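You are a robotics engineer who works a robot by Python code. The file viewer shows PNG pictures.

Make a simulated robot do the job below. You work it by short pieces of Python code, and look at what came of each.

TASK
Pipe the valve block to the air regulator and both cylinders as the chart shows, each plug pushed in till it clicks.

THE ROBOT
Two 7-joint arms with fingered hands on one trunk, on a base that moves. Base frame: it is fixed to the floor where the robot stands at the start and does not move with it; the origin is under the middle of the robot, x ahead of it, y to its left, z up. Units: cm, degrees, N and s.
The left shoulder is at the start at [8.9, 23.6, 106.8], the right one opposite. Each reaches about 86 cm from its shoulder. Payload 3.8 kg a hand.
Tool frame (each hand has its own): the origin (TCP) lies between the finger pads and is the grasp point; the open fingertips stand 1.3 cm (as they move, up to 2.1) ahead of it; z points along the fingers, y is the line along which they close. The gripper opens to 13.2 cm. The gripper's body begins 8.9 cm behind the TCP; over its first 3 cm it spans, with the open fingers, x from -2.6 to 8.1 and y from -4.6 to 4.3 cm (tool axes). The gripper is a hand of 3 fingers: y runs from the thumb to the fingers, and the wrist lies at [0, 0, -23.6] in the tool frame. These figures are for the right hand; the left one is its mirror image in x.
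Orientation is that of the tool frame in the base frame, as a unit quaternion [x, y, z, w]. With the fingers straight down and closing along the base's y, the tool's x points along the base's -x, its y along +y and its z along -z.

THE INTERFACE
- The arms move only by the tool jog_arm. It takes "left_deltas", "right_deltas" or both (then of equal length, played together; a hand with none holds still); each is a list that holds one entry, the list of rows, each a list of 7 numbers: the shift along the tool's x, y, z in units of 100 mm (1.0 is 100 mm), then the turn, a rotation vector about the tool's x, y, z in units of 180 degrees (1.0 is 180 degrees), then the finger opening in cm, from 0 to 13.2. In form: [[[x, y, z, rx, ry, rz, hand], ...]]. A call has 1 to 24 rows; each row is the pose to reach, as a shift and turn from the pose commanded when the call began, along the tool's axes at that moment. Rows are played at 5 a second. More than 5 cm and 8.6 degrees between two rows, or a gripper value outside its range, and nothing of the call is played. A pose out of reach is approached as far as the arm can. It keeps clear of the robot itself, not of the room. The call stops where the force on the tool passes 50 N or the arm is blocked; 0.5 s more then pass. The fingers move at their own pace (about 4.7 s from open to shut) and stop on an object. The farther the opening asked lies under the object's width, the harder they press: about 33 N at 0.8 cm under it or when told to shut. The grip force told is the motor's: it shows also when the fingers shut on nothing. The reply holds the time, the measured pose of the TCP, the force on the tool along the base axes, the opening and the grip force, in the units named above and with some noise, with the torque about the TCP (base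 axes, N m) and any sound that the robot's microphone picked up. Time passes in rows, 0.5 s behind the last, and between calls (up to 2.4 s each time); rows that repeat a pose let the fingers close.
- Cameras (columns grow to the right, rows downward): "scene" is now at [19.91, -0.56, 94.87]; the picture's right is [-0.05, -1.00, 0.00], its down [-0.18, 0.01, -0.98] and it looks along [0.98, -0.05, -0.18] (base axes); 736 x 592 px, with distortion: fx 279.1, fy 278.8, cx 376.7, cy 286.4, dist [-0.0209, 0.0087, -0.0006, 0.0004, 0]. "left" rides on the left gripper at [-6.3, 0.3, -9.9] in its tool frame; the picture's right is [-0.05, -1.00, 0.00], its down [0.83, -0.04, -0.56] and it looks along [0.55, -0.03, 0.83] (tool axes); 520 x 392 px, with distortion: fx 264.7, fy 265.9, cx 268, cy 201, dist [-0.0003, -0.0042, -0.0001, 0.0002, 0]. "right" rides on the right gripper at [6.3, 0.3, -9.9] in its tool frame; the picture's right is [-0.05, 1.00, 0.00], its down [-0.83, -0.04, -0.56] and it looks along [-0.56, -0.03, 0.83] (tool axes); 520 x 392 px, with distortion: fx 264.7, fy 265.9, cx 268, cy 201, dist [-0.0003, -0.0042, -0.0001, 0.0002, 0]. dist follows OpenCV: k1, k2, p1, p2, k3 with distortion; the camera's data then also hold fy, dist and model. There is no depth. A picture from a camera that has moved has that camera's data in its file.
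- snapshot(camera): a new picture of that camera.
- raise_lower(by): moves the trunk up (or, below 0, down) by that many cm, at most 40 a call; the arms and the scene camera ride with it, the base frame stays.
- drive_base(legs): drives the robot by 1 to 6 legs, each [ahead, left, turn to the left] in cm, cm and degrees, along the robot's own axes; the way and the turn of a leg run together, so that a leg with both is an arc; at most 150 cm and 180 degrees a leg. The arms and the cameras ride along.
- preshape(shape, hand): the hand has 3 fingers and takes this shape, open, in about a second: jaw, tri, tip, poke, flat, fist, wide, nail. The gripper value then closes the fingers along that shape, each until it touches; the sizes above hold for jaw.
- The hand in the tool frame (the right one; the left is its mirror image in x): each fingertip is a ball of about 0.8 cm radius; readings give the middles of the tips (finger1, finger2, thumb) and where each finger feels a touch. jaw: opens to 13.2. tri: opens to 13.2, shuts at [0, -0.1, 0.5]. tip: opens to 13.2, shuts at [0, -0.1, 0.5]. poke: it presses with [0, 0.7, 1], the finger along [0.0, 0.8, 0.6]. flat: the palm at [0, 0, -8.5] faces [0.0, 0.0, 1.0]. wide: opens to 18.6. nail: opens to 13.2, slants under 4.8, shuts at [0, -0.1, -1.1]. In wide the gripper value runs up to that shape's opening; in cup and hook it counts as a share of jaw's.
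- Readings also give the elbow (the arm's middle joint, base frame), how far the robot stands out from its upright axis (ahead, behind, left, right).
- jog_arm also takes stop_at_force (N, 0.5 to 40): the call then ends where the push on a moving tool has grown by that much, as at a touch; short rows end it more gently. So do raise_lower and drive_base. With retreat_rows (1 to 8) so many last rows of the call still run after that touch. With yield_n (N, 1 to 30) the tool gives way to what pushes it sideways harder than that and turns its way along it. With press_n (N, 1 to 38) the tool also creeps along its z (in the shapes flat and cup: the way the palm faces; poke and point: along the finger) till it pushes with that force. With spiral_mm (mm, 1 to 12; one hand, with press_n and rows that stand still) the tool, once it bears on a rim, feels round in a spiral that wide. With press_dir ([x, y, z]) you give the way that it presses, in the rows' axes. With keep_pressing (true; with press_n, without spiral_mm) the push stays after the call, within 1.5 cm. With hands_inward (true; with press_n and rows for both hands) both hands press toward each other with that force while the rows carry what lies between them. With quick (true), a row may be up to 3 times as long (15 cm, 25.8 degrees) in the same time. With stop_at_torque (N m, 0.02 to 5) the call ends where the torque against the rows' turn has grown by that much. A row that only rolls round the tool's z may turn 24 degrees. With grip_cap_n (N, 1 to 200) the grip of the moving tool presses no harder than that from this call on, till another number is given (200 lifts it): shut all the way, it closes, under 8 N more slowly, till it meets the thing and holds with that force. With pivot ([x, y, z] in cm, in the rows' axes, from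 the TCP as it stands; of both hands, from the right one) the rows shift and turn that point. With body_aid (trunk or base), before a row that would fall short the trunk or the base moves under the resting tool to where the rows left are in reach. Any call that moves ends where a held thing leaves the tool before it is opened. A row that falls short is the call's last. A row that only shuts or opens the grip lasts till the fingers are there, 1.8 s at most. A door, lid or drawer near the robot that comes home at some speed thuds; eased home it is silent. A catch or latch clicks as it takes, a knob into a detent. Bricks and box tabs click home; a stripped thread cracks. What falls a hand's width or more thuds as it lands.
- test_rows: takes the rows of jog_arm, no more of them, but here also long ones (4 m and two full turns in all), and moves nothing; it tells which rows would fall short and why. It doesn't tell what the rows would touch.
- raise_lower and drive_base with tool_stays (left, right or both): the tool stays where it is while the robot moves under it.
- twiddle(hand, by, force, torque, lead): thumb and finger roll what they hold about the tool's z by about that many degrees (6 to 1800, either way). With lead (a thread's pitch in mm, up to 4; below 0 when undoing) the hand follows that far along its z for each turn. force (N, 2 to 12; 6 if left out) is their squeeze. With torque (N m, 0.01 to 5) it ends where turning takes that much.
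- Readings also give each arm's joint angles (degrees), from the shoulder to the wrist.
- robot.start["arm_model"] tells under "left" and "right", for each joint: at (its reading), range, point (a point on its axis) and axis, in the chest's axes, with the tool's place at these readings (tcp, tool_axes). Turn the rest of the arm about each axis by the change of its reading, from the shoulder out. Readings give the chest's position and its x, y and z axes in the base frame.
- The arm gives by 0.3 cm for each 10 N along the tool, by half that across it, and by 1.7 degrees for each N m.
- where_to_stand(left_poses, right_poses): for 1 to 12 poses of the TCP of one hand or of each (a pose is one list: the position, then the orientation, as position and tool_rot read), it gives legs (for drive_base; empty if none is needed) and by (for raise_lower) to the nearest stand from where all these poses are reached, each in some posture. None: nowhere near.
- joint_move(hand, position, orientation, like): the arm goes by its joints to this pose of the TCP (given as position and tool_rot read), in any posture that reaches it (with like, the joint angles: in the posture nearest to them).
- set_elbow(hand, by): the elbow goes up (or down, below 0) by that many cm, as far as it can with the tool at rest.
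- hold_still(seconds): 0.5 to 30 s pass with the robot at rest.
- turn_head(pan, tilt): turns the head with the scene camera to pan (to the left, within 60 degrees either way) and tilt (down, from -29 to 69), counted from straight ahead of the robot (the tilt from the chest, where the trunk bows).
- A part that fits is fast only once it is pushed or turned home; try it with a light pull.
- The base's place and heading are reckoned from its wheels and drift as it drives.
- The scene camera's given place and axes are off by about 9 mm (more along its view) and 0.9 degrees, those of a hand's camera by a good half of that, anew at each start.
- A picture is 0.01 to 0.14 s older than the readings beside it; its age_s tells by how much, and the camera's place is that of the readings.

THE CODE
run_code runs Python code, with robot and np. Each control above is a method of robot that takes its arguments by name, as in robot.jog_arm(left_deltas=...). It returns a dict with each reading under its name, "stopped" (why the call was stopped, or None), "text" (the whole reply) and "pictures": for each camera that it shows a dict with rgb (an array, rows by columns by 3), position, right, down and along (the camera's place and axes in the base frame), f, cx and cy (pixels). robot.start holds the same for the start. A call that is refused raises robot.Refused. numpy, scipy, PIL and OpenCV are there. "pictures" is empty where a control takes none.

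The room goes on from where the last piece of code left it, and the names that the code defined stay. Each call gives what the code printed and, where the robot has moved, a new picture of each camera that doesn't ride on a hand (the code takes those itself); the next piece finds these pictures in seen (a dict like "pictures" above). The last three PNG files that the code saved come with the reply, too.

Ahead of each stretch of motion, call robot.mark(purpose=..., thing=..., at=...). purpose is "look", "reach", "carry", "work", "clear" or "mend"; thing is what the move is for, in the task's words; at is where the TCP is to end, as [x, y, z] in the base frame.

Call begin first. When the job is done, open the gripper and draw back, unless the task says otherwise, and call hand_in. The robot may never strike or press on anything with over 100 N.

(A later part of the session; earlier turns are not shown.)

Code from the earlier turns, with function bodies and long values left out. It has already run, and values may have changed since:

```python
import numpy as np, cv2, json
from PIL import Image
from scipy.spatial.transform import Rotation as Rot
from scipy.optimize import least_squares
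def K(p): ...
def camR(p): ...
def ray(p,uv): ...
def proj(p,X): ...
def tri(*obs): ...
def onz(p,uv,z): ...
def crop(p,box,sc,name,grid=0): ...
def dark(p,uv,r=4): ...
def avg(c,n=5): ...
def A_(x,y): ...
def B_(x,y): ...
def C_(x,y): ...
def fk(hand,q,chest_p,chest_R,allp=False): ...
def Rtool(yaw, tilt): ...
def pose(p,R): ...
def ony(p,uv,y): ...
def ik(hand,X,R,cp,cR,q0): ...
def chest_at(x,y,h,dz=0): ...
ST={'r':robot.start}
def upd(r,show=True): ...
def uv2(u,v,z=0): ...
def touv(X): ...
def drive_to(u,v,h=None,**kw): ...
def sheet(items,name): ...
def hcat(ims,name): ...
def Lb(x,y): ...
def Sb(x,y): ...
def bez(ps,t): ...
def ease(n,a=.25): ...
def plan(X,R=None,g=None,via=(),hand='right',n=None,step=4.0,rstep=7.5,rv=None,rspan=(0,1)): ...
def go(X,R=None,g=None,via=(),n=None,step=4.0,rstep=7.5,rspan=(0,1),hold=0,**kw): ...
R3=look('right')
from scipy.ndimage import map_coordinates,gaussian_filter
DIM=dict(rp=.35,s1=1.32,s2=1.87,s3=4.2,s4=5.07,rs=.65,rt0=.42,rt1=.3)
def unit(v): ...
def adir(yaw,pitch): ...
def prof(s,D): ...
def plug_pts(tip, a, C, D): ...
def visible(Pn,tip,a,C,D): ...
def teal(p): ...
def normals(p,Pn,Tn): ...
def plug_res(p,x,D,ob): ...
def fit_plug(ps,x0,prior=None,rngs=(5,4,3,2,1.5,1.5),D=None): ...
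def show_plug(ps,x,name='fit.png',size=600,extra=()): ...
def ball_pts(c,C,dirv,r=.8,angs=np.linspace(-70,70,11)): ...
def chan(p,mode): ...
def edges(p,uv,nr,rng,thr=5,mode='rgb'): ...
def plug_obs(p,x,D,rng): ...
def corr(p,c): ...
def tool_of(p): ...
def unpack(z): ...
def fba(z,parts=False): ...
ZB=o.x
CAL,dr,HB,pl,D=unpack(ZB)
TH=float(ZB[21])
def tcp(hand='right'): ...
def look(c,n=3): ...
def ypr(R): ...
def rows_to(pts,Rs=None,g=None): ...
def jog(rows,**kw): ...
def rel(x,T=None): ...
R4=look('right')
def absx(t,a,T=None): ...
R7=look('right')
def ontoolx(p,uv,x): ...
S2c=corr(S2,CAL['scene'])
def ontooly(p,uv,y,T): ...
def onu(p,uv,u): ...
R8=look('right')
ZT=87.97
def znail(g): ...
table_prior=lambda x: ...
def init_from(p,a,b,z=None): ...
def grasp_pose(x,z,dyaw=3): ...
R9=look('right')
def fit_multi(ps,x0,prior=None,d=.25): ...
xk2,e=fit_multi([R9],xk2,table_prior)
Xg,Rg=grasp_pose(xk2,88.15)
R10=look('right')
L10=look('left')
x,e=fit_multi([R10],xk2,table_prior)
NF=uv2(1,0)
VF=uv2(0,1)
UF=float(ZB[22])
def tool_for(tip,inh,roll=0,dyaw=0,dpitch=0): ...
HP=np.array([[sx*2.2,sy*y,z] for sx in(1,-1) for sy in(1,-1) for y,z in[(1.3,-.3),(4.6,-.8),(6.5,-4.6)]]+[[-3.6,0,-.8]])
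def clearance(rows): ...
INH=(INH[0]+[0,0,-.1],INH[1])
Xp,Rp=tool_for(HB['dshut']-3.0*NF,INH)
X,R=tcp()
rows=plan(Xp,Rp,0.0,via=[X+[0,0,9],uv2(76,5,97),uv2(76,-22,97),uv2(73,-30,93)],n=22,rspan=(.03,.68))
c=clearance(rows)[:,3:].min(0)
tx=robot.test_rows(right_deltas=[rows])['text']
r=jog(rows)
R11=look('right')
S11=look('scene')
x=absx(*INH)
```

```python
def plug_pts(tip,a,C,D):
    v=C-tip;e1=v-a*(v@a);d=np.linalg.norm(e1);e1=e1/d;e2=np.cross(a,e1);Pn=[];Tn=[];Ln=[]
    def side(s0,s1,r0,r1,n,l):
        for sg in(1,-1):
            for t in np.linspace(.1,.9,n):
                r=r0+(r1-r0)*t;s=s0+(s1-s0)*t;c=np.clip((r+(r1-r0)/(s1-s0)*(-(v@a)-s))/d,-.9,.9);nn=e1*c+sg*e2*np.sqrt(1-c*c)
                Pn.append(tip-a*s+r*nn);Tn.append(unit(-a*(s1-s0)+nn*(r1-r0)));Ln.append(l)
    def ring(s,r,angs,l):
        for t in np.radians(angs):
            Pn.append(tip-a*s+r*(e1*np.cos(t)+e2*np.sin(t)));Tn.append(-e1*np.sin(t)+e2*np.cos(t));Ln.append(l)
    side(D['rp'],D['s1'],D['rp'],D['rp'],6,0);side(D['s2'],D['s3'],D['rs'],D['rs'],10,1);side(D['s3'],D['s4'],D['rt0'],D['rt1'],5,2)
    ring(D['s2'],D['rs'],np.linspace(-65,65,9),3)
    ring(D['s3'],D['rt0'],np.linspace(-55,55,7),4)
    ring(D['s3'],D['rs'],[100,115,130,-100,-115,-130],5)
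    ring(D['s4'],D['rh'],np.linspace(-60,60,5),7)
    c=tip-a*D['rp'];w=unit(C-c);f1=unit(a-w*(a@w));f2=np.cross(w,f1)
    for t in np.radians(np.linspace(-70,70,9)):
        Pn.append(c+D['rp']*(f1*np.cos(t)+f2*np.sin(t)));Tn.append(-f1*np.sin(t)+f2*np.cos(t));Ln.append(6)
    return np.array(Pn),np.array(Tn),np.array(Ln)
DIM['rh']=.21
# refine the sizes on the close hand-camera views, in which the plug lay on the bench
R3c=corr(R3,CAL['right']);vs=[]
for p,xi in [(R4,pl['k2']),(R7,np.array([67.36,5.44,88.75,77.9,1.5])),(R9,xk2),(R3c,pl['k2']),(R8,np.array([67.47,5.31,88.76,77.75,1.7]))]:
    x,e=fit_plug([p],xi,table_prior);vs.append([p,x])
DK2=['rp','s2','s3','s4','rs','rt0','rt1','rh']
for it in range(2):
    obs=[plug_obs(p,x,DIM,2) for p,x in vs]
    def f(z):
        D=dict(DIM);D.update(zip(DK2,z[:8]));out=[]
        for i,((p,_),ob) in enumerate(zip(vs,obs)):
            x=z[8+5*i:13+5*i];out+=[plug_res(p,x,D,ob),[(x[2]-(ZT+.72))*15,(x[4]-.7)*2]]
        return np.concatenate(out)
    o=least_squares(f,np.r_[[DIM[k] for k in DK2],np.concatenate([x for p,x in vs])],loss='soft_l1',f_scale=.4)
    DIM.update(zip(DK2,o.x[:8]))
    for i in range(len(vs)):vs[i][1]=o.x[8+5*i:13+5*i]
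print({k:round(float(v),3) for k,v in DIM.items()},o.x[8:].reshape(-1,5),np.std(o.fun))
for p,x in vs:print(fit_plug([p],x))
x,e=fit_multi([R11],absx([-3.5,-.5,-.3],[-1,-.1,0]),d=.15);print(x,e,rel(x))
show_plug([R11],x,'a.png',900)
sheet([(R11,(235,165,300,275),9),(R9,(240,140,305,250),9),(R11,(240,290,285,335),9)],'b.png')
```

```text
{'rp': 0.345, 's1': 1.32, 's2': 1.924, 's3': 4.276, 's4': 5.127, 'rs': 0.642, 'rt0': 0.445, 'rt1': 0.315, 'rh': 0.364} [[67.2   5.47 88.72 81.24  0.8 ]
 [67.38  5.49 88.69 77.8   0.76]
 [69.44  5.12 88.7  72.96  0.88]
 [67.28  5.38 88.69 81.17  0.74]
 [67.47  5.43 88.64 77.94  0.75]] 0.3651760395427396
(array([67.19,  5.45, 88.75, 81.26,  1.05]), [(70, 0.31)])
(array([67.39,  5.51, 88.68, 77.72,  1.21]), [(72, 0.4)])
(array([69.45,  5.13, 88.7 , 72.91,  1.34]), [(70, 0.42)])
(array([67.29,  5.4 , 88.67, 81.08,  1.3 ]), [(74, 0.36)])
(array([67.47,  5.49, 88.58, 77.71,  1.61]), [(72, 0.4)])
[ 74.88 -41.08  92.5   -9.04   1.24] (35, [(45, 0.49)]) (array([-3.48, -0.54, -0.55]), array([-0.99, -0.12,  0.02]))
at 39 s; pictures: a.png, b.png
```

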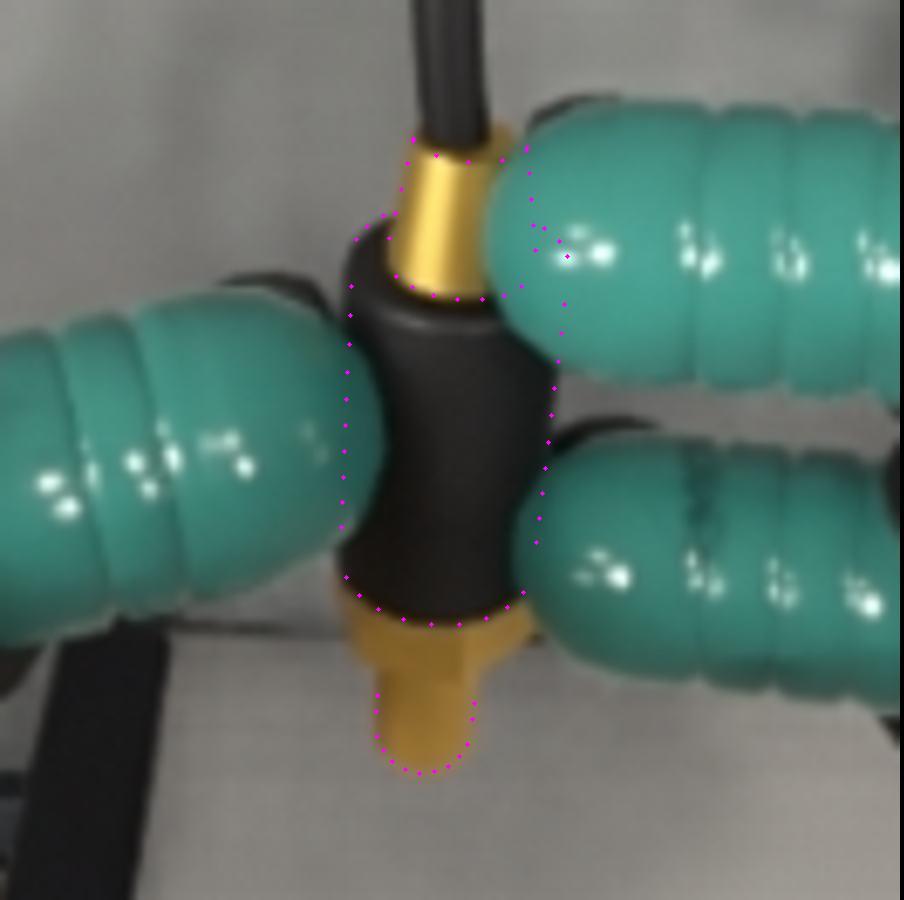

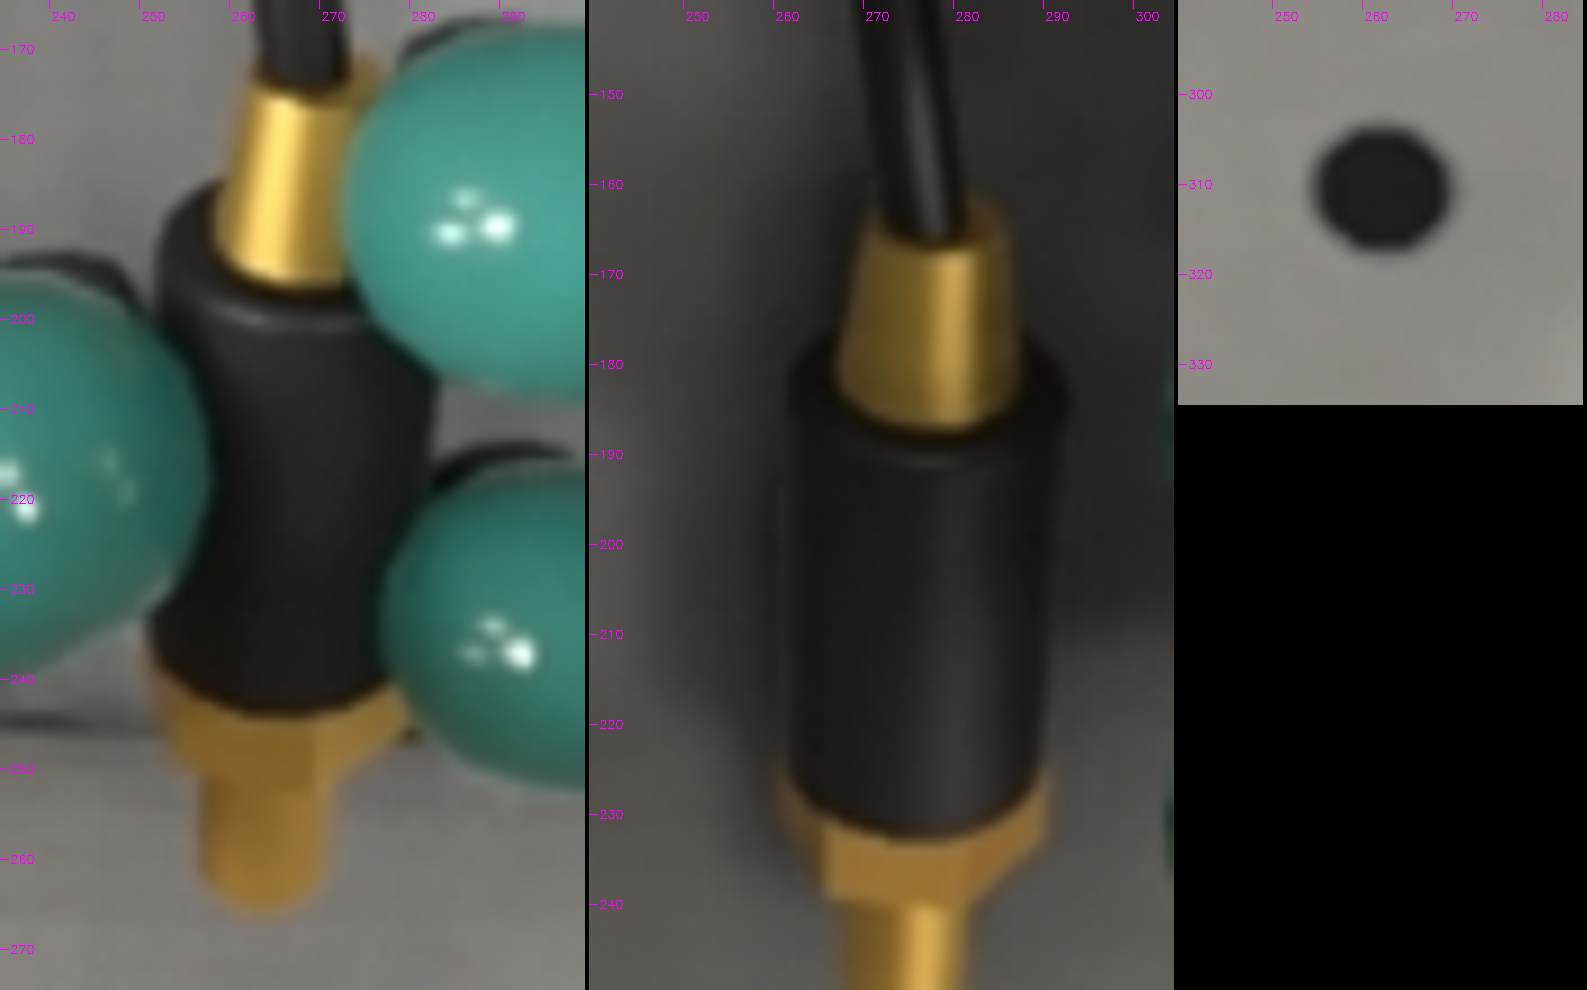

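```python
def hole_px(p,uv0,rad=None):
    g=cv2.cvtColor(p['rgb'],cv2.COLOR_RGB2GRAY).astype(float);uv=dark(p,uv0,11)
    an=np.radians(np.arange(0,360,10));nr=np.c_[np.cos(an),np.sin(an)]
    E,ok=edges(p,uv+nr*(rad or 7),nr,3);el=cv2.fitEllipse(E[ok].astype(np.float32));return np.array(el[0]),E[ok]
def onu(p,uv,u):
    o,d=ray(p,uv);return o+d*(u-o@NF)/(d@NF)
h,E=hole_px(R11,(262,310));Q=np.array([touv(onu(R11,q,UF)) for q in E]);print(h,touv(onu(R11,h,UF)),touv(onz(R11,h,ZT+5)),'dia',Q.max(0)-Q.min(0))
g=cv2.cvtColor(R11['rgb'],cv2.COLOR_RGB2GRAY).astype(float)
for c in (230,236,242,246):
    w=g[240:251,c-2:c+3].mean(1);d=np.clip(np.linspace(w[0],w[-1],11)-w-3,0,None);y=(d*np.arange(240,251)).sum()/d.sum();print(c,y,touv(onz(R11,(c,y),ZT)),touv(onu(R11,(c,y),UF)))
for c in (315,345,371,400,425,520,560):
    b=proj(S2c,onu(S2c,(c,357),UF)*[1,1,0]+[0,0,88.1]);E,ok=edges(S2c,b,np.array([[0,1.]]),2);print(c,E,touv(onu(S2c,E[0],UF)))
print(touv(Xp),touv(tcp()[0]),touv(ST['r']['right_position']))
```

```text
[262.22 310.6 ] [ 83.08 -29.43  93.22] [ 83.48 -29.41  92.97] dia [0.   0.78 0.78]
230 244.41071428571428 [ 83.49 -31.71  87.97] [ 83.08 -31.65  88.38]
236 244.79227295534366 [ 83.51 -31.29  87.97] [ 83.08 -31.24  88.4 ]
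242 244.86464826357968 [ 83.5  -30.86  87.97] [ 83.08 -30.84  88.39]
246 244.83794466403162 [ 83.48 -30.58  87.97] [ 83.08 -30.56  88.37]
315 [[315.15 359.14]] [83.08 17.73 88.33]
345 [[345.07 358.24]] [83.08 12.83 88.42]
371 [[371.01 359.38]] [83.08  8.57 88.16]
400 [[399.96 357.44]] [83.08  3.78 88.43]
425 [[424.93 357.51]] [83.08 -0.38 88.35]
520 [[519.97 355.41]] [ 83.08 -16.53  88.43]
560 [[560.07 354.45]] [ 83.08 -23.51  88.47]
[ 76.55 -29.39  92.17] [ 76.65 -29.36  91.82] [ 76.52 -29.59  91.85]
at 39 s; pictures: none, as the robot has not moved
```

```python
ZH=ZT+5.0
INH=rel(x);Hc=onz(R11,h,ZH)
Xp,Rp=tool_for(Hc-0.5*NF,INH)
r=jog(plan(Xp,Rp,0.0,n=6),grip_cap_n=14)
print(r['right_fingertips'],touv(Xp),touv(tcp()[0]))
R12=look('right',5)
x,e=fit_multi([R12],absx(*INH),d=.1);print(touv(x),x[3:],e,rel(x))
show_plug([R12],x,'a.png',900,extra=[Hc])
```

```text
t 40.2 stop: None pos [74.07, -40.93, 92.36] F [-0.4, 0.6, -0.1] M [-0.01, -0.02, -0.01] gap 0.51 grip 13.7
    right_touch [[0.69, 0.42, -0.47], [-0.66, 0.44, -0.33], [-0.5, -0.77, -0.39]]
    right joints allow a turn about the tool's z of [250.0, -90.0]
   tcp [ 74.15 -40.92  92.43] ypr [-1.71  1.22  0.1 ]
[[1.22, 0.95, -1.08], [-1.22, 0.97, -1.07], [0.04, -1.38, -1.25]] [ 79.47 -29.29  92.37] [ 79.4  -29.47  92.43]
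[ 83.07 -29.54  93.01] [-7.71  3.16] (33, [(43, 0.51)]) (array([-3.65, -0.51, -0.51]), array([-0.99, -0.1 , -0.03]))
at 40 s; pictures: scene, a.png
```

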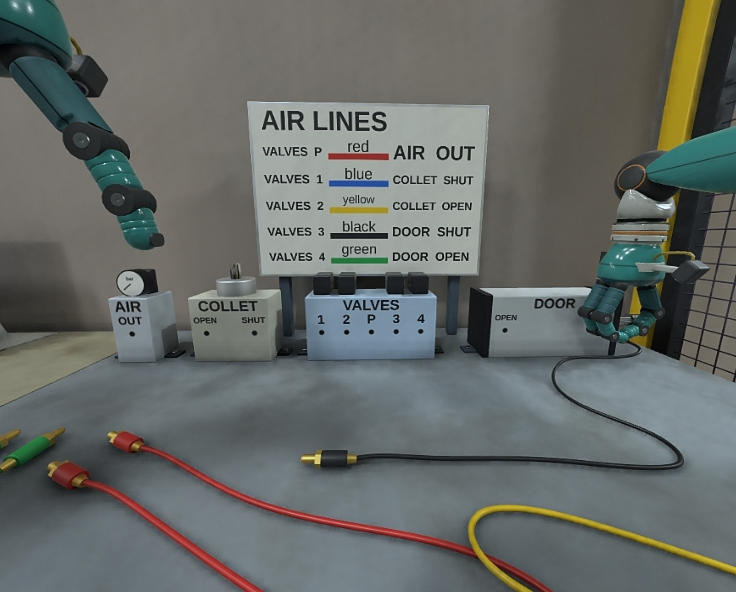

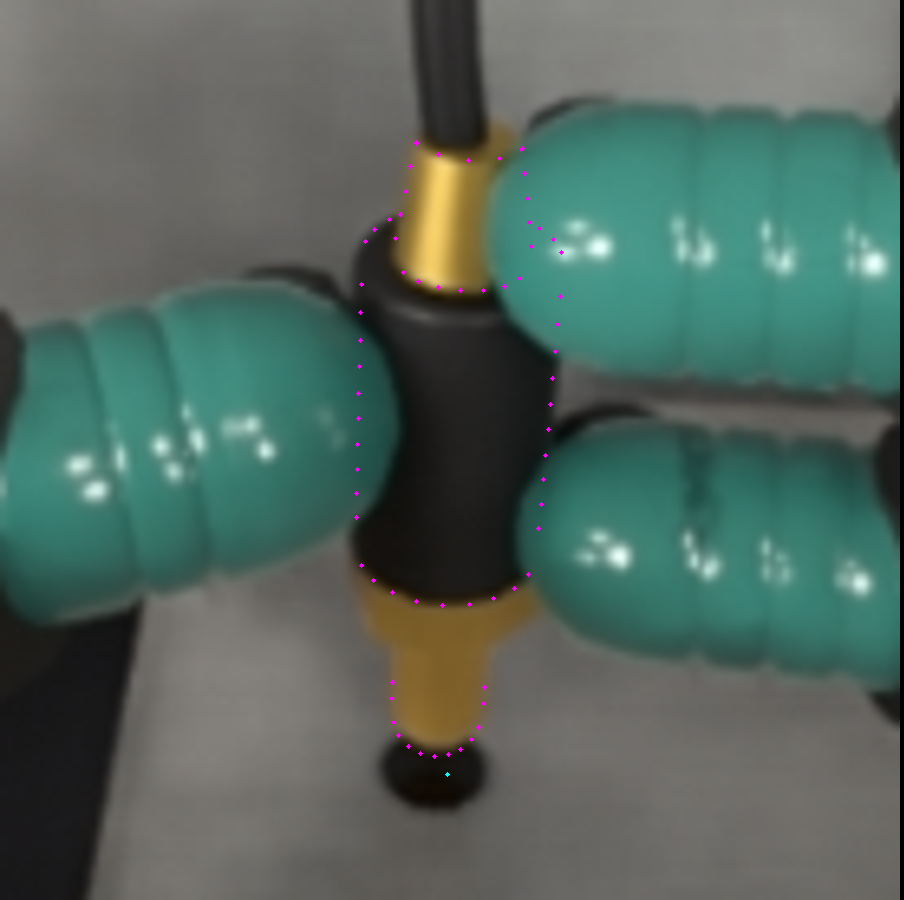

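```python
def hole_fit(p,X0,angs=np.arange(0,360,12),rad=.40):
    X=np.array(X0,float)
    def pts(X):
        t=np.radians(angs)[:,None];Z=np.array([0,0,1.]);return X+rad*(Z*np.cos(t)+VF*np.sin(t)),-Z*np.sin(t)+VF*np.cos(t)
    for rng in (6,4,3,2,1.5):
        uv,nr=normals(p,*pts(X));E,ok=edges(p,uv,nr,rng)
        o=least_squares(lambda z:((proj(p,pts(np.r_[z,X[2]])[0])-E)*nr).sum(1)[ok],X[:2],loss='soft_l1',f_scale=.4);X[:2]=o.x
    return X,round(float(np.std(o.fun)),2)
H12,e=hole_fit(R12,Hc,np.arange(-100,101,10));print(touv(H12),e,touv(absx(*INH)),touv(hole_fit(R11,Hc)[0]))
d=H12-absx(*INH)[:3];print(touv(d));lat=d-NF*(d@NF)
X,R=tcp()
robot.mark(purpose='work',thing='black hose plug into DOOR SHUT',at=(X+d+1.35*NF).tolist())
pts=[X+lat+NF*s for s in np.arange(.15,d@NF+1.35+.45,.17)]
r=jog(rows_to(pts),stop_at_force=14)
print(r['right_fingertips'],touv(tcp()[0]-X))
R13=look('right',5);S13=look('scene')
x=absx(*INH);show_plug([R13],x,'a.png',900,extra=[H12])
```

```text
[ 83.41 -29.53  92.97] 0.08 [ 82.9  -29.6   93.05] [ 83.47 -29.41  92.97]
[ 0.51  0.07 -0.08]
t 42.2 stop: stopped in row 8 (right hand): the force on the tool changed by as much as was asked; the commanded pose now lies on the row's line, as far along as the tool got pos [74.41, -41.02, 92.31] F [-4.2, 1.1, 0.0] M [-0.01, -0.04, -0.01] gap 0.47 grip 13.1
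    right_touch [[0.71, 0.41, -0.37], [-0.79, 0.44, -0.5], [-0.39, -0.86, -0.37]]
    right joints allow a turn about the tool's z of [250.0, -80.0]
    stopped in row 8 (right hand) the force on the tool changed by as much as was asked; the commanded pose now lies on the row's line, as far along as the tool got
   tcp [ 74.61 -40.89  92.23] ypr [-1.72  0.7   0.08]
[[1.22, 0.95, -1.08], [-1.22, 0.97, -1.07], [0.0, -1.24, -1.19]] [ 0.45  0.1  -0.2 ]
at 42 s; pictures: scene, a.png
```

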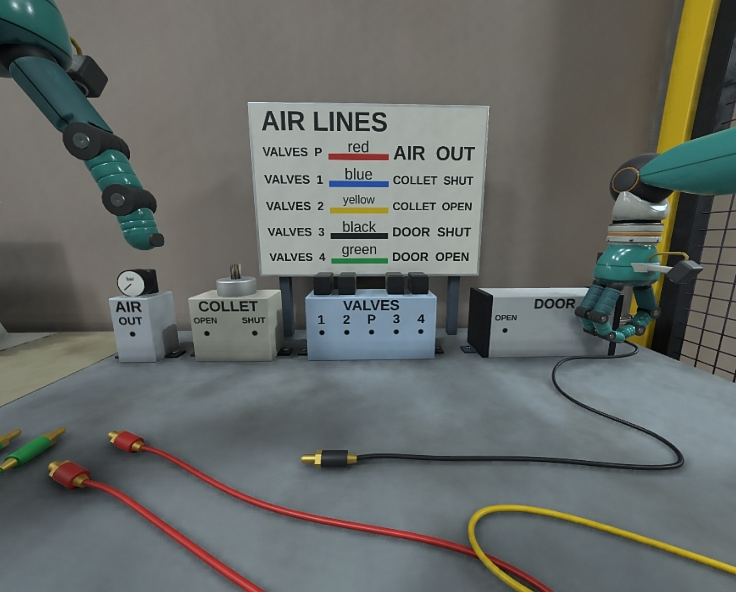

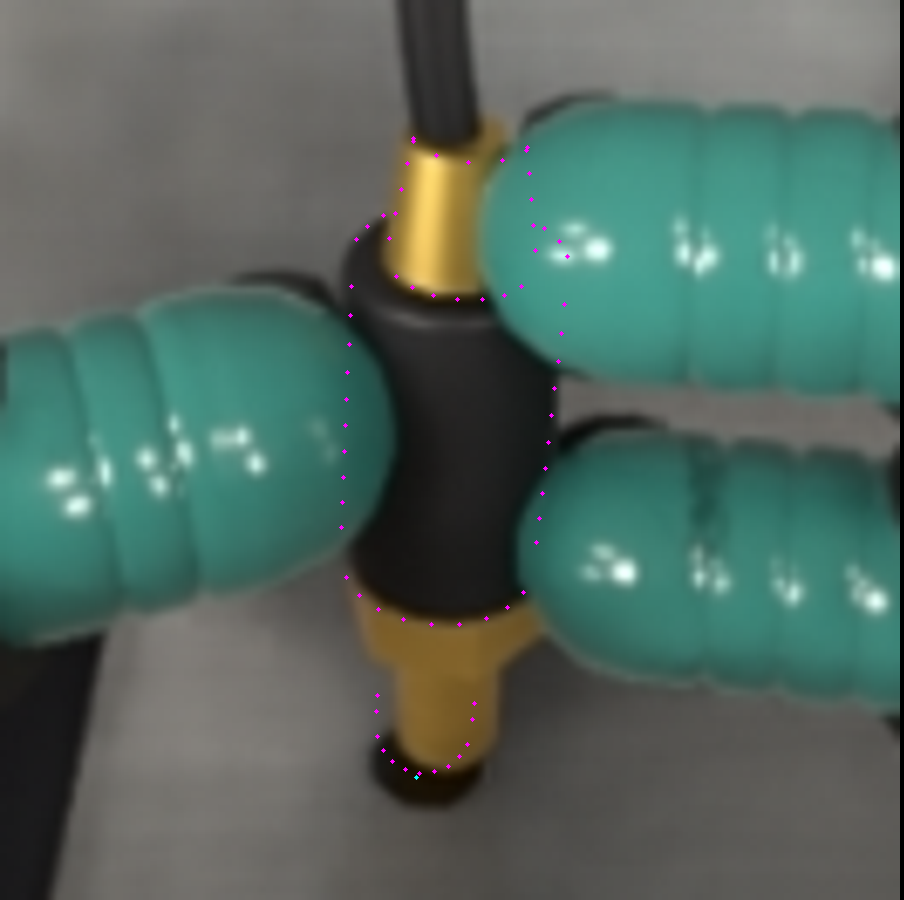

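```python
def chan(p,mode):
    k='h'+mode
    if k not in p:
        a=p['rgb'].astype(float)
        if mode=='rgb':c=np.sqrt(a+4)*20
        elif mode=='brass':
            y=(a[...,0]*.6+a[...,1]*.4-a[...,2]);c=np.clip(y,-20,65)[...,None]
        p[k]=np.dstack([gaussian_filter(c[...,i],.5) for i in range(c.shape[2])])
    return p[k]
for p,x in vs:print(fit_plug([p],x))
for p in (R11,R12,R13):
    x,e=fit_multi([p],absx(*INH,T=p['tcp']),d=.1);Hh,e2=hole_fit(p,H12,np.arange(-90,50,10))
    print(touv(x),x[3:],e,rel(x,p['tcp']),'hole',touv(Hh),e2,proj(p,Hh),'d',touv(Hh-x[:3]))
sheet([(R12,(235,225,300,290),12),(R13,(235,225,300,290),12)],'b.png')
print(ST['r']['text'])
```

```text
(array([67.21,  5.51, 88.72, 81.18,  1.69]), [(70, 0.35)])
(array([67.4 ,  5.56, 88.64, 77.71,  1.83]), [(72, 0.36)])
(array([69.46,  5.18, 88.67, 72.83,  1.76]), [(70, 0.43)])
(array([67.3 ,  5.45, 88.64, 80.94,  2.  ]), [(74, 0.32)])
(array([67.48,  5.53, 88.54, 77.39,  2.18]), [(72, 0.37)])
[ 80.19 -29.5   92.5 ] [-8.82  2.14] (36, [(44, 0.44)]) (array([-3.52, -0.54, -0.54]), array([-0.99, -0.12,  0.  ])) hole [ 83.47 -29.42  92.97] 0.09 [[262.19 310.51]] d [3.28 0.09 0.47]
[ 82.96 -29.54  93.02] [-7.66  1.16] (36, [(43, 0.46)]) (array([-3.55, -0.5 , -0.52]), array([-0.99, -0.1 ,  0.  ])) hole [ 83.41 -29.53  92.97] 0.08 [[263.96 269.23]] d [ 0.45  0.01 -0.05]
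[ 83.35 -29.32  92.8 ] [-5.96 -0.14] (34, [(42, 0.54)]) (array([-3.49, -0.37, -0.53]), array([-1.  , -0.07,  0.01])) hole [ 83.25 -29.46  92.97] 0.1 [[264.17 264.41]] d [-0.09 -0.14  0.17]
time: 42.2
left_position: [61.73, 21.64, 108.73]
left_tool_rot: [0.065, 0.998, 0.001, 0.0]
left_wrist_force: [0.5, 0.3, -0.3]
left_moment: [-0.03, -0.02, 0.03]
left_finger_gap: 13.17
left_grasp_force: 0.0
left_shape: jaw
left_fingertips: [[-1.19, 7.32, 0.44], [1.24, 7.43, 0.51], [0.05, -7.48, 0.38]]
left_joint angles: [82.7, 63.5, -38.2, 115.5, -77.6, 114.2, -17.6]
left_elbow: [54.0, 47.4, 119.68]
right_position: [74.41, -41.02, 92.31]
right_tool_rot: [0.016, 1.0, 0.002, 0.007]
right_wrist_force: [-4.2, 1.1, 0.0]
right_moment: [-0.01, -0.04, -0.01]
right_finger_gap: 0.47
right_grasp_force: 13.1
right_shape: nail
right_fingertips: [[1.22, 0.95, -1.08], [-1.22, 0.97, -1.07], [0.0, -1.24, -1.19]]
right_touch: [[0.71, 0.41, -0.37], [-0.79, 0.44, -0.5], [-0.39, -0.86, -0.37]]
right_joint angles: [84.0, 59.7, -70.2, 53.0, 92.0, -85.6, -84.6]
right_elbow: [44.44, -40.04, 117.64]
right joints allow a turn about the tool's z of: [250.0, -80.0]
trunk travel left (down, up): [-46.8, 1.3]
robot x, y, heading: [20.39, 6.48, -7.5]
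stands out: [63.7, 28.0, 52.4, 49.5]
chest position: [19.83, 6.64, 117.2]
chest axes: [[0.9745, -0.1267, -0.185], [0.1289, 0.9917, -0.0001], [0.1835, -0.0238, 0.9827]]
head pan, tilt: [-3.0, 10.3]
stopped in row 8 (right hand): the force on the tool changed by as much as was asked; the commanded pose now lies on the row's line, as far along as the tool got
at 42 s; pictures: b.png
```

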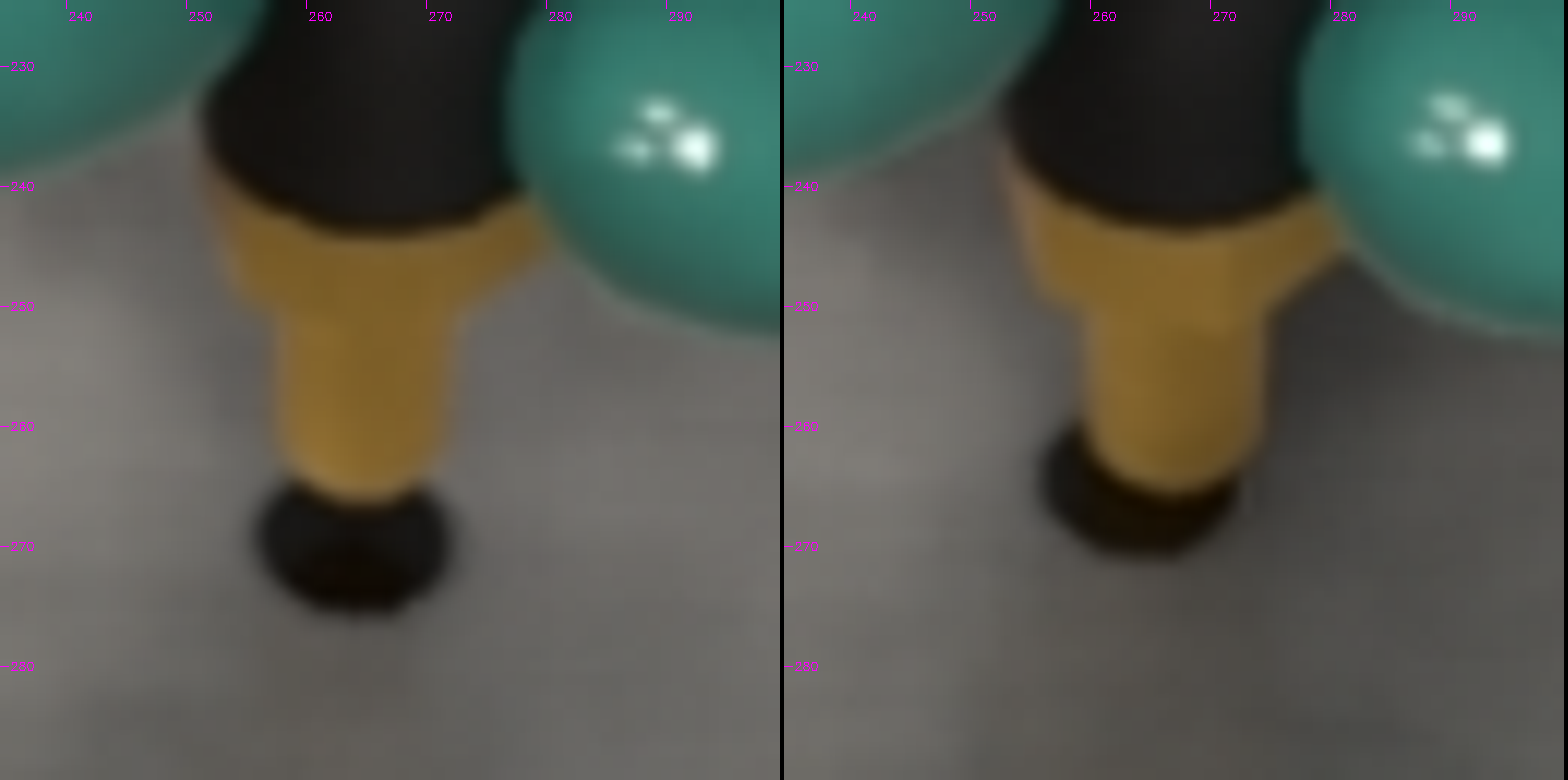

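```python
X,R=tcp()
r=jog(rows_to([X-.15*NF,X-.15*NF-.07*VF]))
R14=look('right',5)
def relhole(p,angs=np.arange(-70,71,10)):
    x,e=fit_multi([p],absx(*INH,T=p['tcp']),d=.1);Hh,e2=hole_fit(p,Hc,angs)
    print('tip',touv(x),'yaw,pitch',x[3:]-[TH,0],e,rel(x,p['tcp']),'hole',touv(Hh),e2,proj(p,Hh),'d',touv(Hh-x[:3]));return x,Hh
Hc=H12;x,Hh=relhole(R14)
sheet([(R13,(235,225,300,290),12),(R14,(235,225,300,290),12)],'b.png')
```

```text
t 42.8 stop: None pos [74.41, -40.98, 92.31] F [-1.0, -0.1, -0.7] M [-0.01, -0.03, 0.02] gap 0.47 grip 14.0
    right_touch [[0.72, 0.34, -0.47], [-0.76, 0.53, -0.41], [-0.39, -0.78, -0.48]]
    right joints allow a turn about the tool's z of [250.0, -80.0]
   tcp [ 74.61 -40.84  92.23] ypr [-1.73  0.79  0.08]
tip [ 83.35 -29.28  92.81] yaw,pitch [2.44 0.02] (35, [(42, 0.51)]) (array([-3.49, -0.38, -0.53]), array([-1.  , -0.08,  0.01])) hole [ 83.26 -29.45  92.97] 0.11 [[263.29 264.49]] d [-0.08 -0.17  0.16]
at 43 s; pictures: scene, b.png
```

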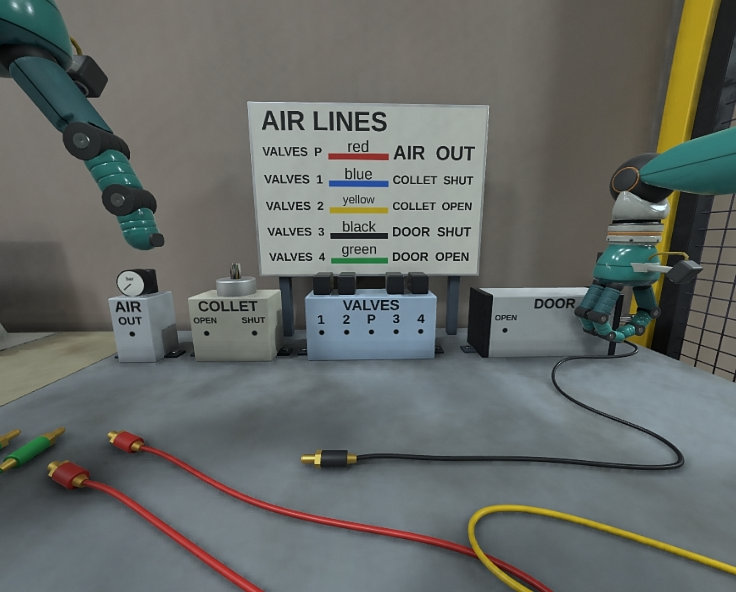

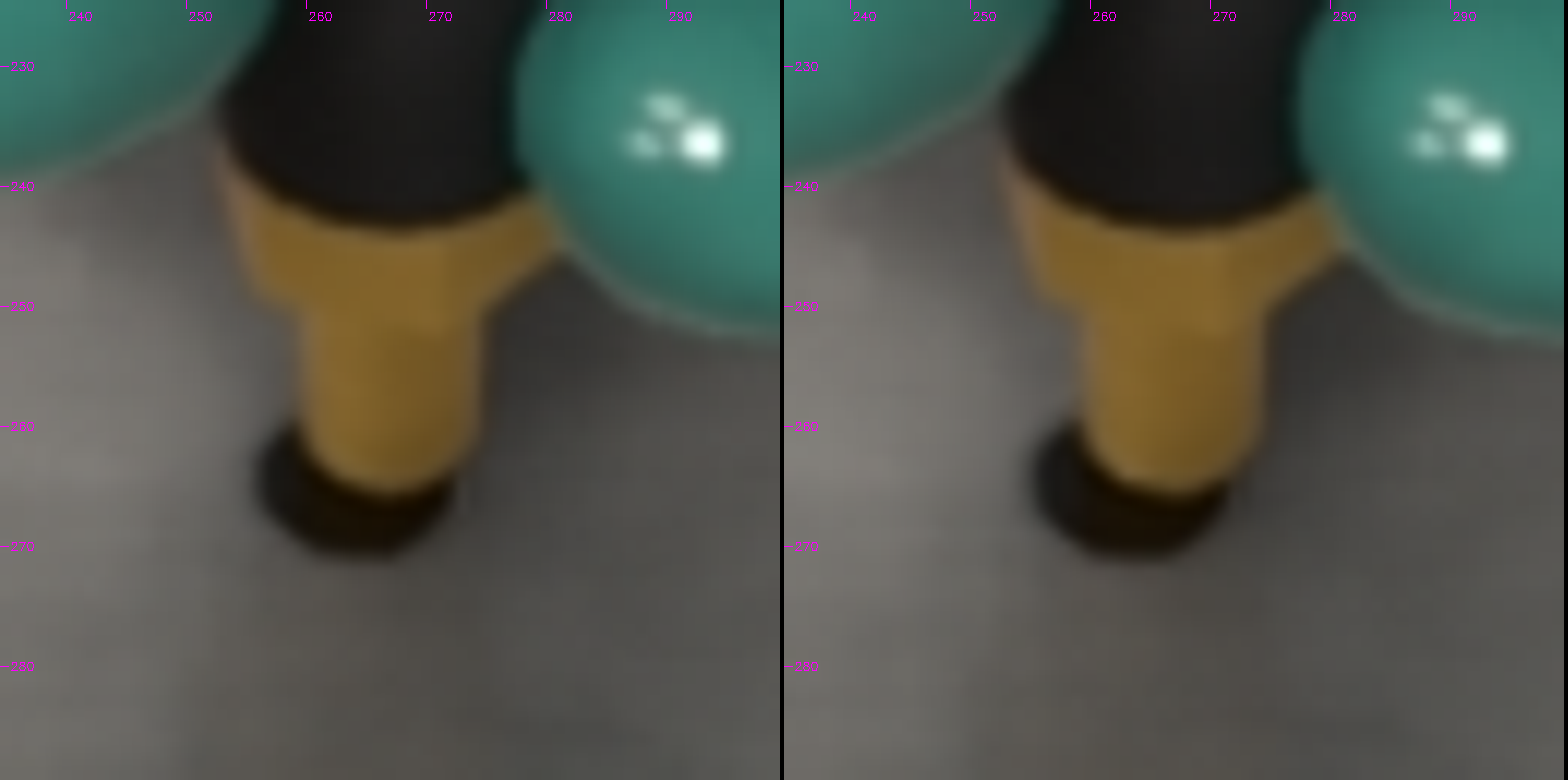

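```python
X,R=tcp();UP=np.array([0,0,1.])
r=jog(rows_to([X-.08*NF-.1*VF+.04*UP,X-.08*NF-.2*VF+.08*UP]))
R15=look('right',5);x,Hh=relhole(R15)
X,R=tcp()
r=jog([[0,0,0,0,0,0,0.]]*2,press_n=16,spiral_mm=3,press_dir=(R.T@NF).tolist())
print(r['right_fingertips'],touv(tcp()[0]-X));print(r['text'].split('head pan')[1])
R16=look('right',5)
sheet([(R15,(225,160,310,290),7),(R16,(225,160,310,290),7)],'b.png')
```

```text
t 43.5 stop: None pos [74.39, -41.17, 92.44] F [-1.3, 0.4, -0.4] M [-0.01, -0.02, -0.03] gap 0.47 grip 13.7
    right_touch [[0.67, 0.4, -0.54], [-0.8, 0.51, -0.33], [-0.35, -0.81, -0.42]]
    right joints allow a turn about the tool's z of [250.0, -80.0]
   tcp [ 74.48 -40.9   92.46] ypr [-1.59  0.79  0.2 ]
tip [ 83.24 -29.35  93.03] yaw,pitch [2.73 0.25] (35, [(42, 0.52)]) (array([-3.5 , -0.37, -0.53]), array([-1.  , -0.07,  0.01])) hole [ 82.99 -29.38  92.97] 0.38 [[266.5  258.93]] d [-0.25 -0.03 -0.06]
t 60.8 stop: None pos [75.28, -41.43, 92.57] F [-4.0, 3.7, 1.9] M [-0.01, -0.05, 0.05] gap 0.39 grip 14.0
    left_mean force [-0.04, -0.01, 0.0]
    right_mean force [-5.09, 1.23, 0.18]
    right_touch [[0.89, 0.47, -0.38], [-0.78, 0.53, -0.5], [-0.5, -0.75, -0.33]]
    right joints allow a turn about the tool's z of [250.0, -80.0]
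    the right tool went since the first touch [0.44, -0.18, 0.06]
   tcp [ 75.3  -41.31  92.5 ] ypr [-1.44  2.82 -0.12]
[[1.25, 0.86, -0.98], [-1.18, 1.12, -1.01], [0.0, -1.24, -1.19]] [ 0.87 -0.28  0.05]
, tilt: [-3.0, 10.3]
at 61 s; pictures: scene, b.png
```

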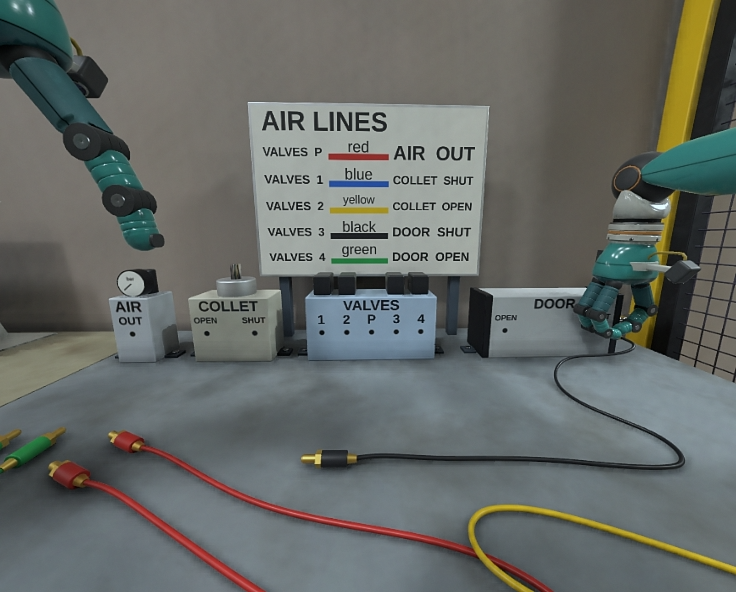

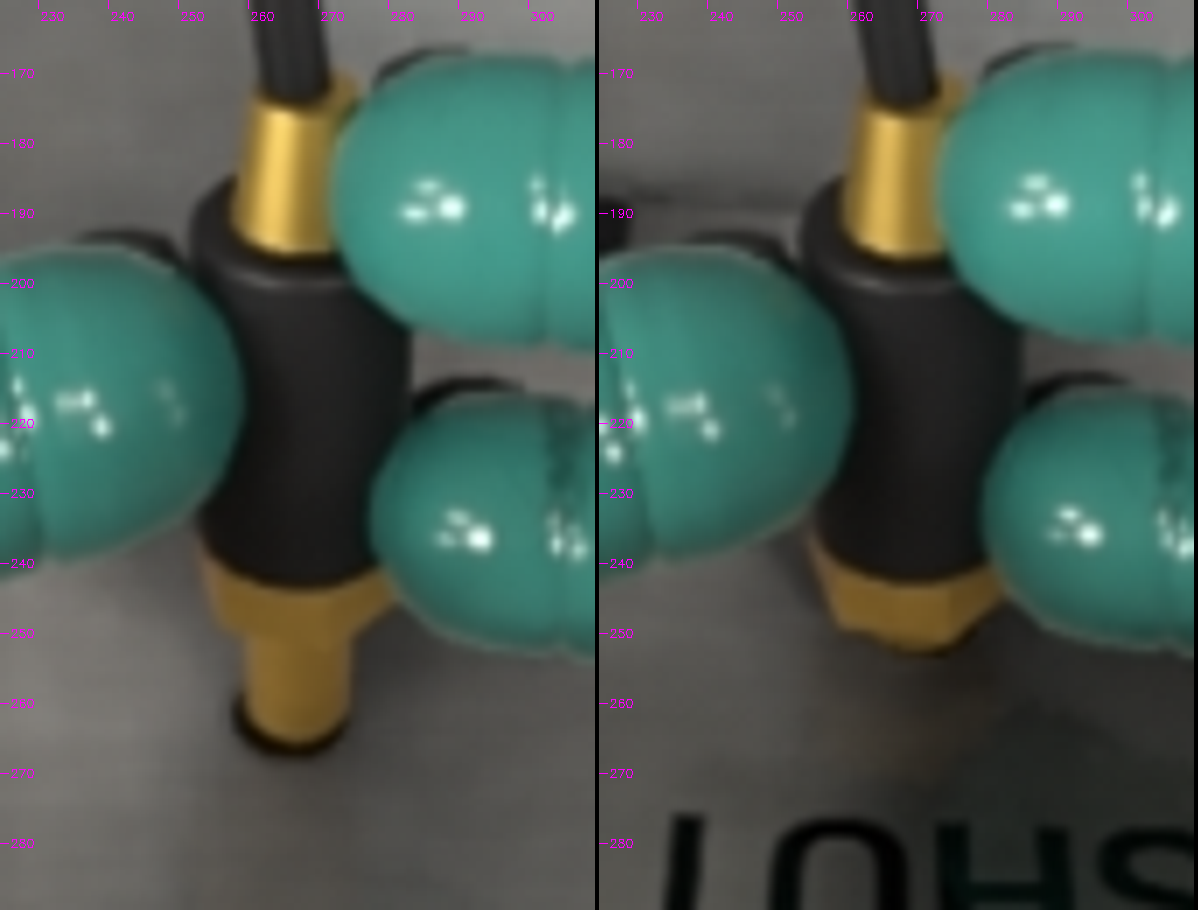

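```python
X,R=tcp()
r=jog(rows_to([X+.1*VF+NF*s for s in np.arange(.1,1.15,.13)]),stop_at_force=20)
print(r['right_fingertips'],touv(tcp()[0]-X));print(r['text'].split('head pan')[1])
R17=look('right',5)
sheet([(R16,(225,160,310,290),7),(R17,(225,160,310,290),7)],'b.png')
```

```text
t 63.1 stop: stopped in row 9 (right hand): the force on the tool changed by as much as was asked; the commanded pose now lies on the row's line, as far along as the tool got pos [75.55, -41.39, 92.47] F [-1.4, 1.3, 1.9] M [0.01, 0.0, -0.06] gap 0.48 grip 13.8
    right_touch [[0.87, 0.43, -0.38], [-0.78, 0.55, -0.39], [-0.48, -0.72, -0.4]]
    right joints allow a turn about the tool's z of [250.0, -80.0]
    heard snap
    stopped in row 9 (right hand) the force on the tool changed by as much as was asked; the commanded pose now lies on the row's line, as far along as the tool got
   tcp [ 75.71 -41.27  92.48] ypr [-1.46  2.41 -0.16]
[[1.2, 1.02, -0.99], [-1.18, 1.12, -1.01], [0.0, -1.24, -1.19]] [ 0.4   0.1  -0.02]
, tilt: [-3.0, 10.3]
heard: snap
stopped in row 9 (right hand): the force on the tool changed by as much as was asked; the commanded pose now lies on the row's line, as far along as the tool got
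at 63 s; pictures: scene, b.png
```

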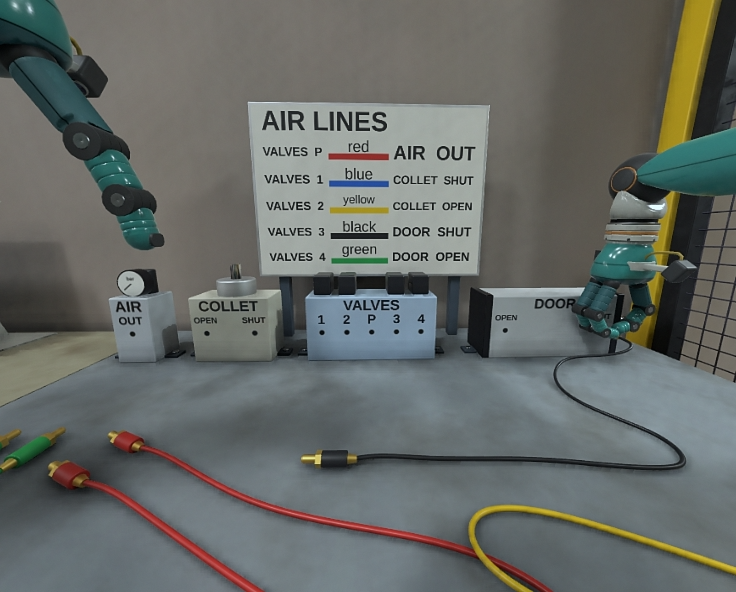

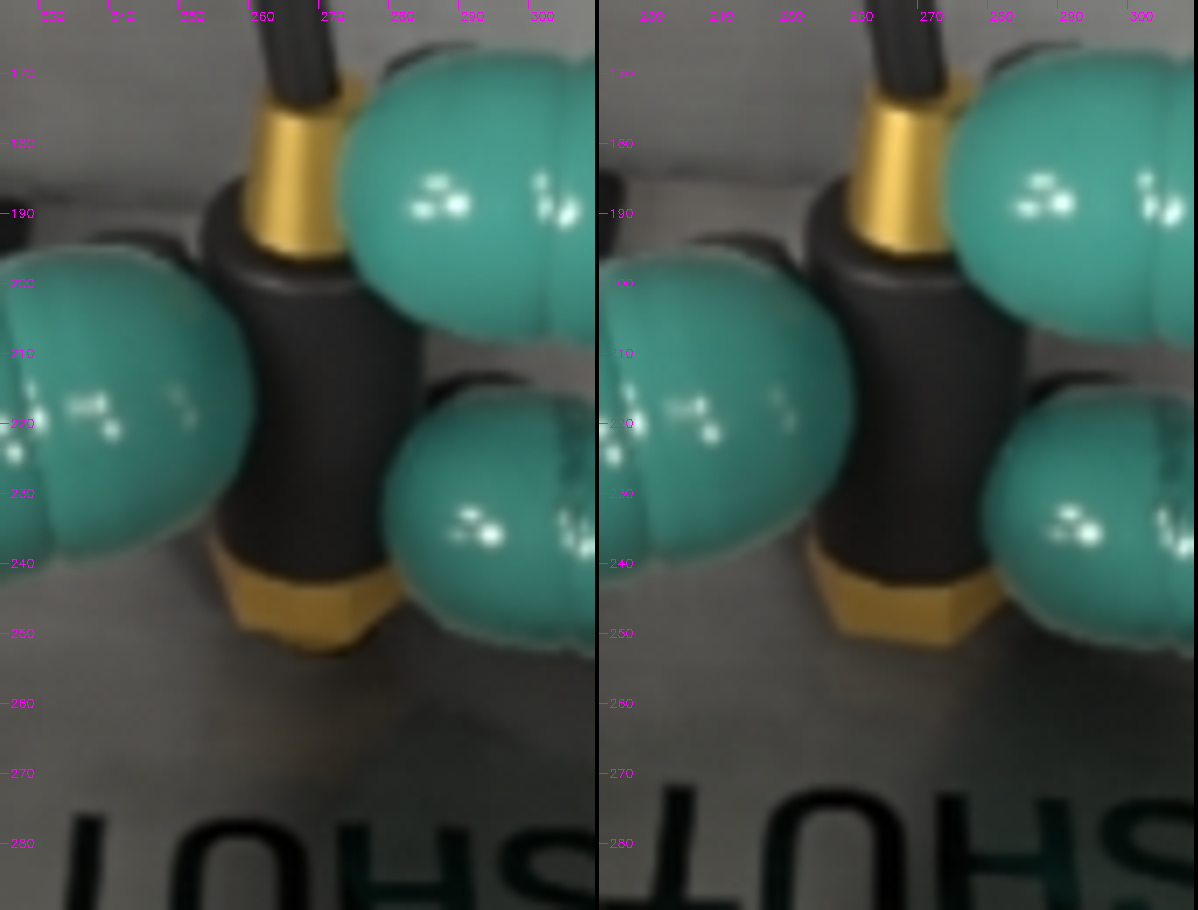

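```python
print(touv(absx(np.array([-3.5,-.37,-.53]),[-1,0,0],R16['tcp'])),touv(absx(np.array([-3.5,-.37,-.53]),[-1,0,0],R17['tcp'])))
def tug():
    X,R=tcp()
    r=jog(rows_to([X-NF*s for s in (.1,.2,.3,.4,.5,.6)]),stop_at_force=5)
    print('tug moved',touv(tcp()[0]-X),'F',touv(r['right_wrist_force']));return r
r=tug()
R18=look('right');S18=look('scene')
sheet([(R17,(225,160,310,290),7),(R18,(225,160,310,290),7)],'b.png')
xk1,e=fit_plug([S18],pl['k1'],table_prior);print(xk1,e)
```

```text
[ 84.08 -29.62  93.21] [ 84.49 -29.52  93.16]
t 64.3 stop: stopped in row 4 (right hand): the force on the tool changed by as much as was asked; the commanded pose now lies on the row's line, as far along as the tool got pos [75.72, -41.52, 92.54] F [0.7, 2.5, 0.0] M [0.02, 0.01, 0.0] gap 0.39 grip 14.1
    right_touch [[0.77, 0.44, -0.43], [-0.78, 0.6, -0.44], [-0.49, -0.73, -0.3]]
    right joints allow a turn about the tool's z of [250.0, -80.0]
    stopped in row 4 (right hand) the force on the tool changed by as much as was asked; the commanded pose now lies on the row's line, as far along as the tool got
   tcp [ 75.72 -41.23  92.59] ypr [-1.51  3.14 -0.14]
tug moved [0.01 0.04 0.11] F [0.32 2.58 0.  ]
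[63.54  5.94 88.7  81.24  1.47] [(78, 0.51)]
at 64 s; pictures: scene, b.png
```

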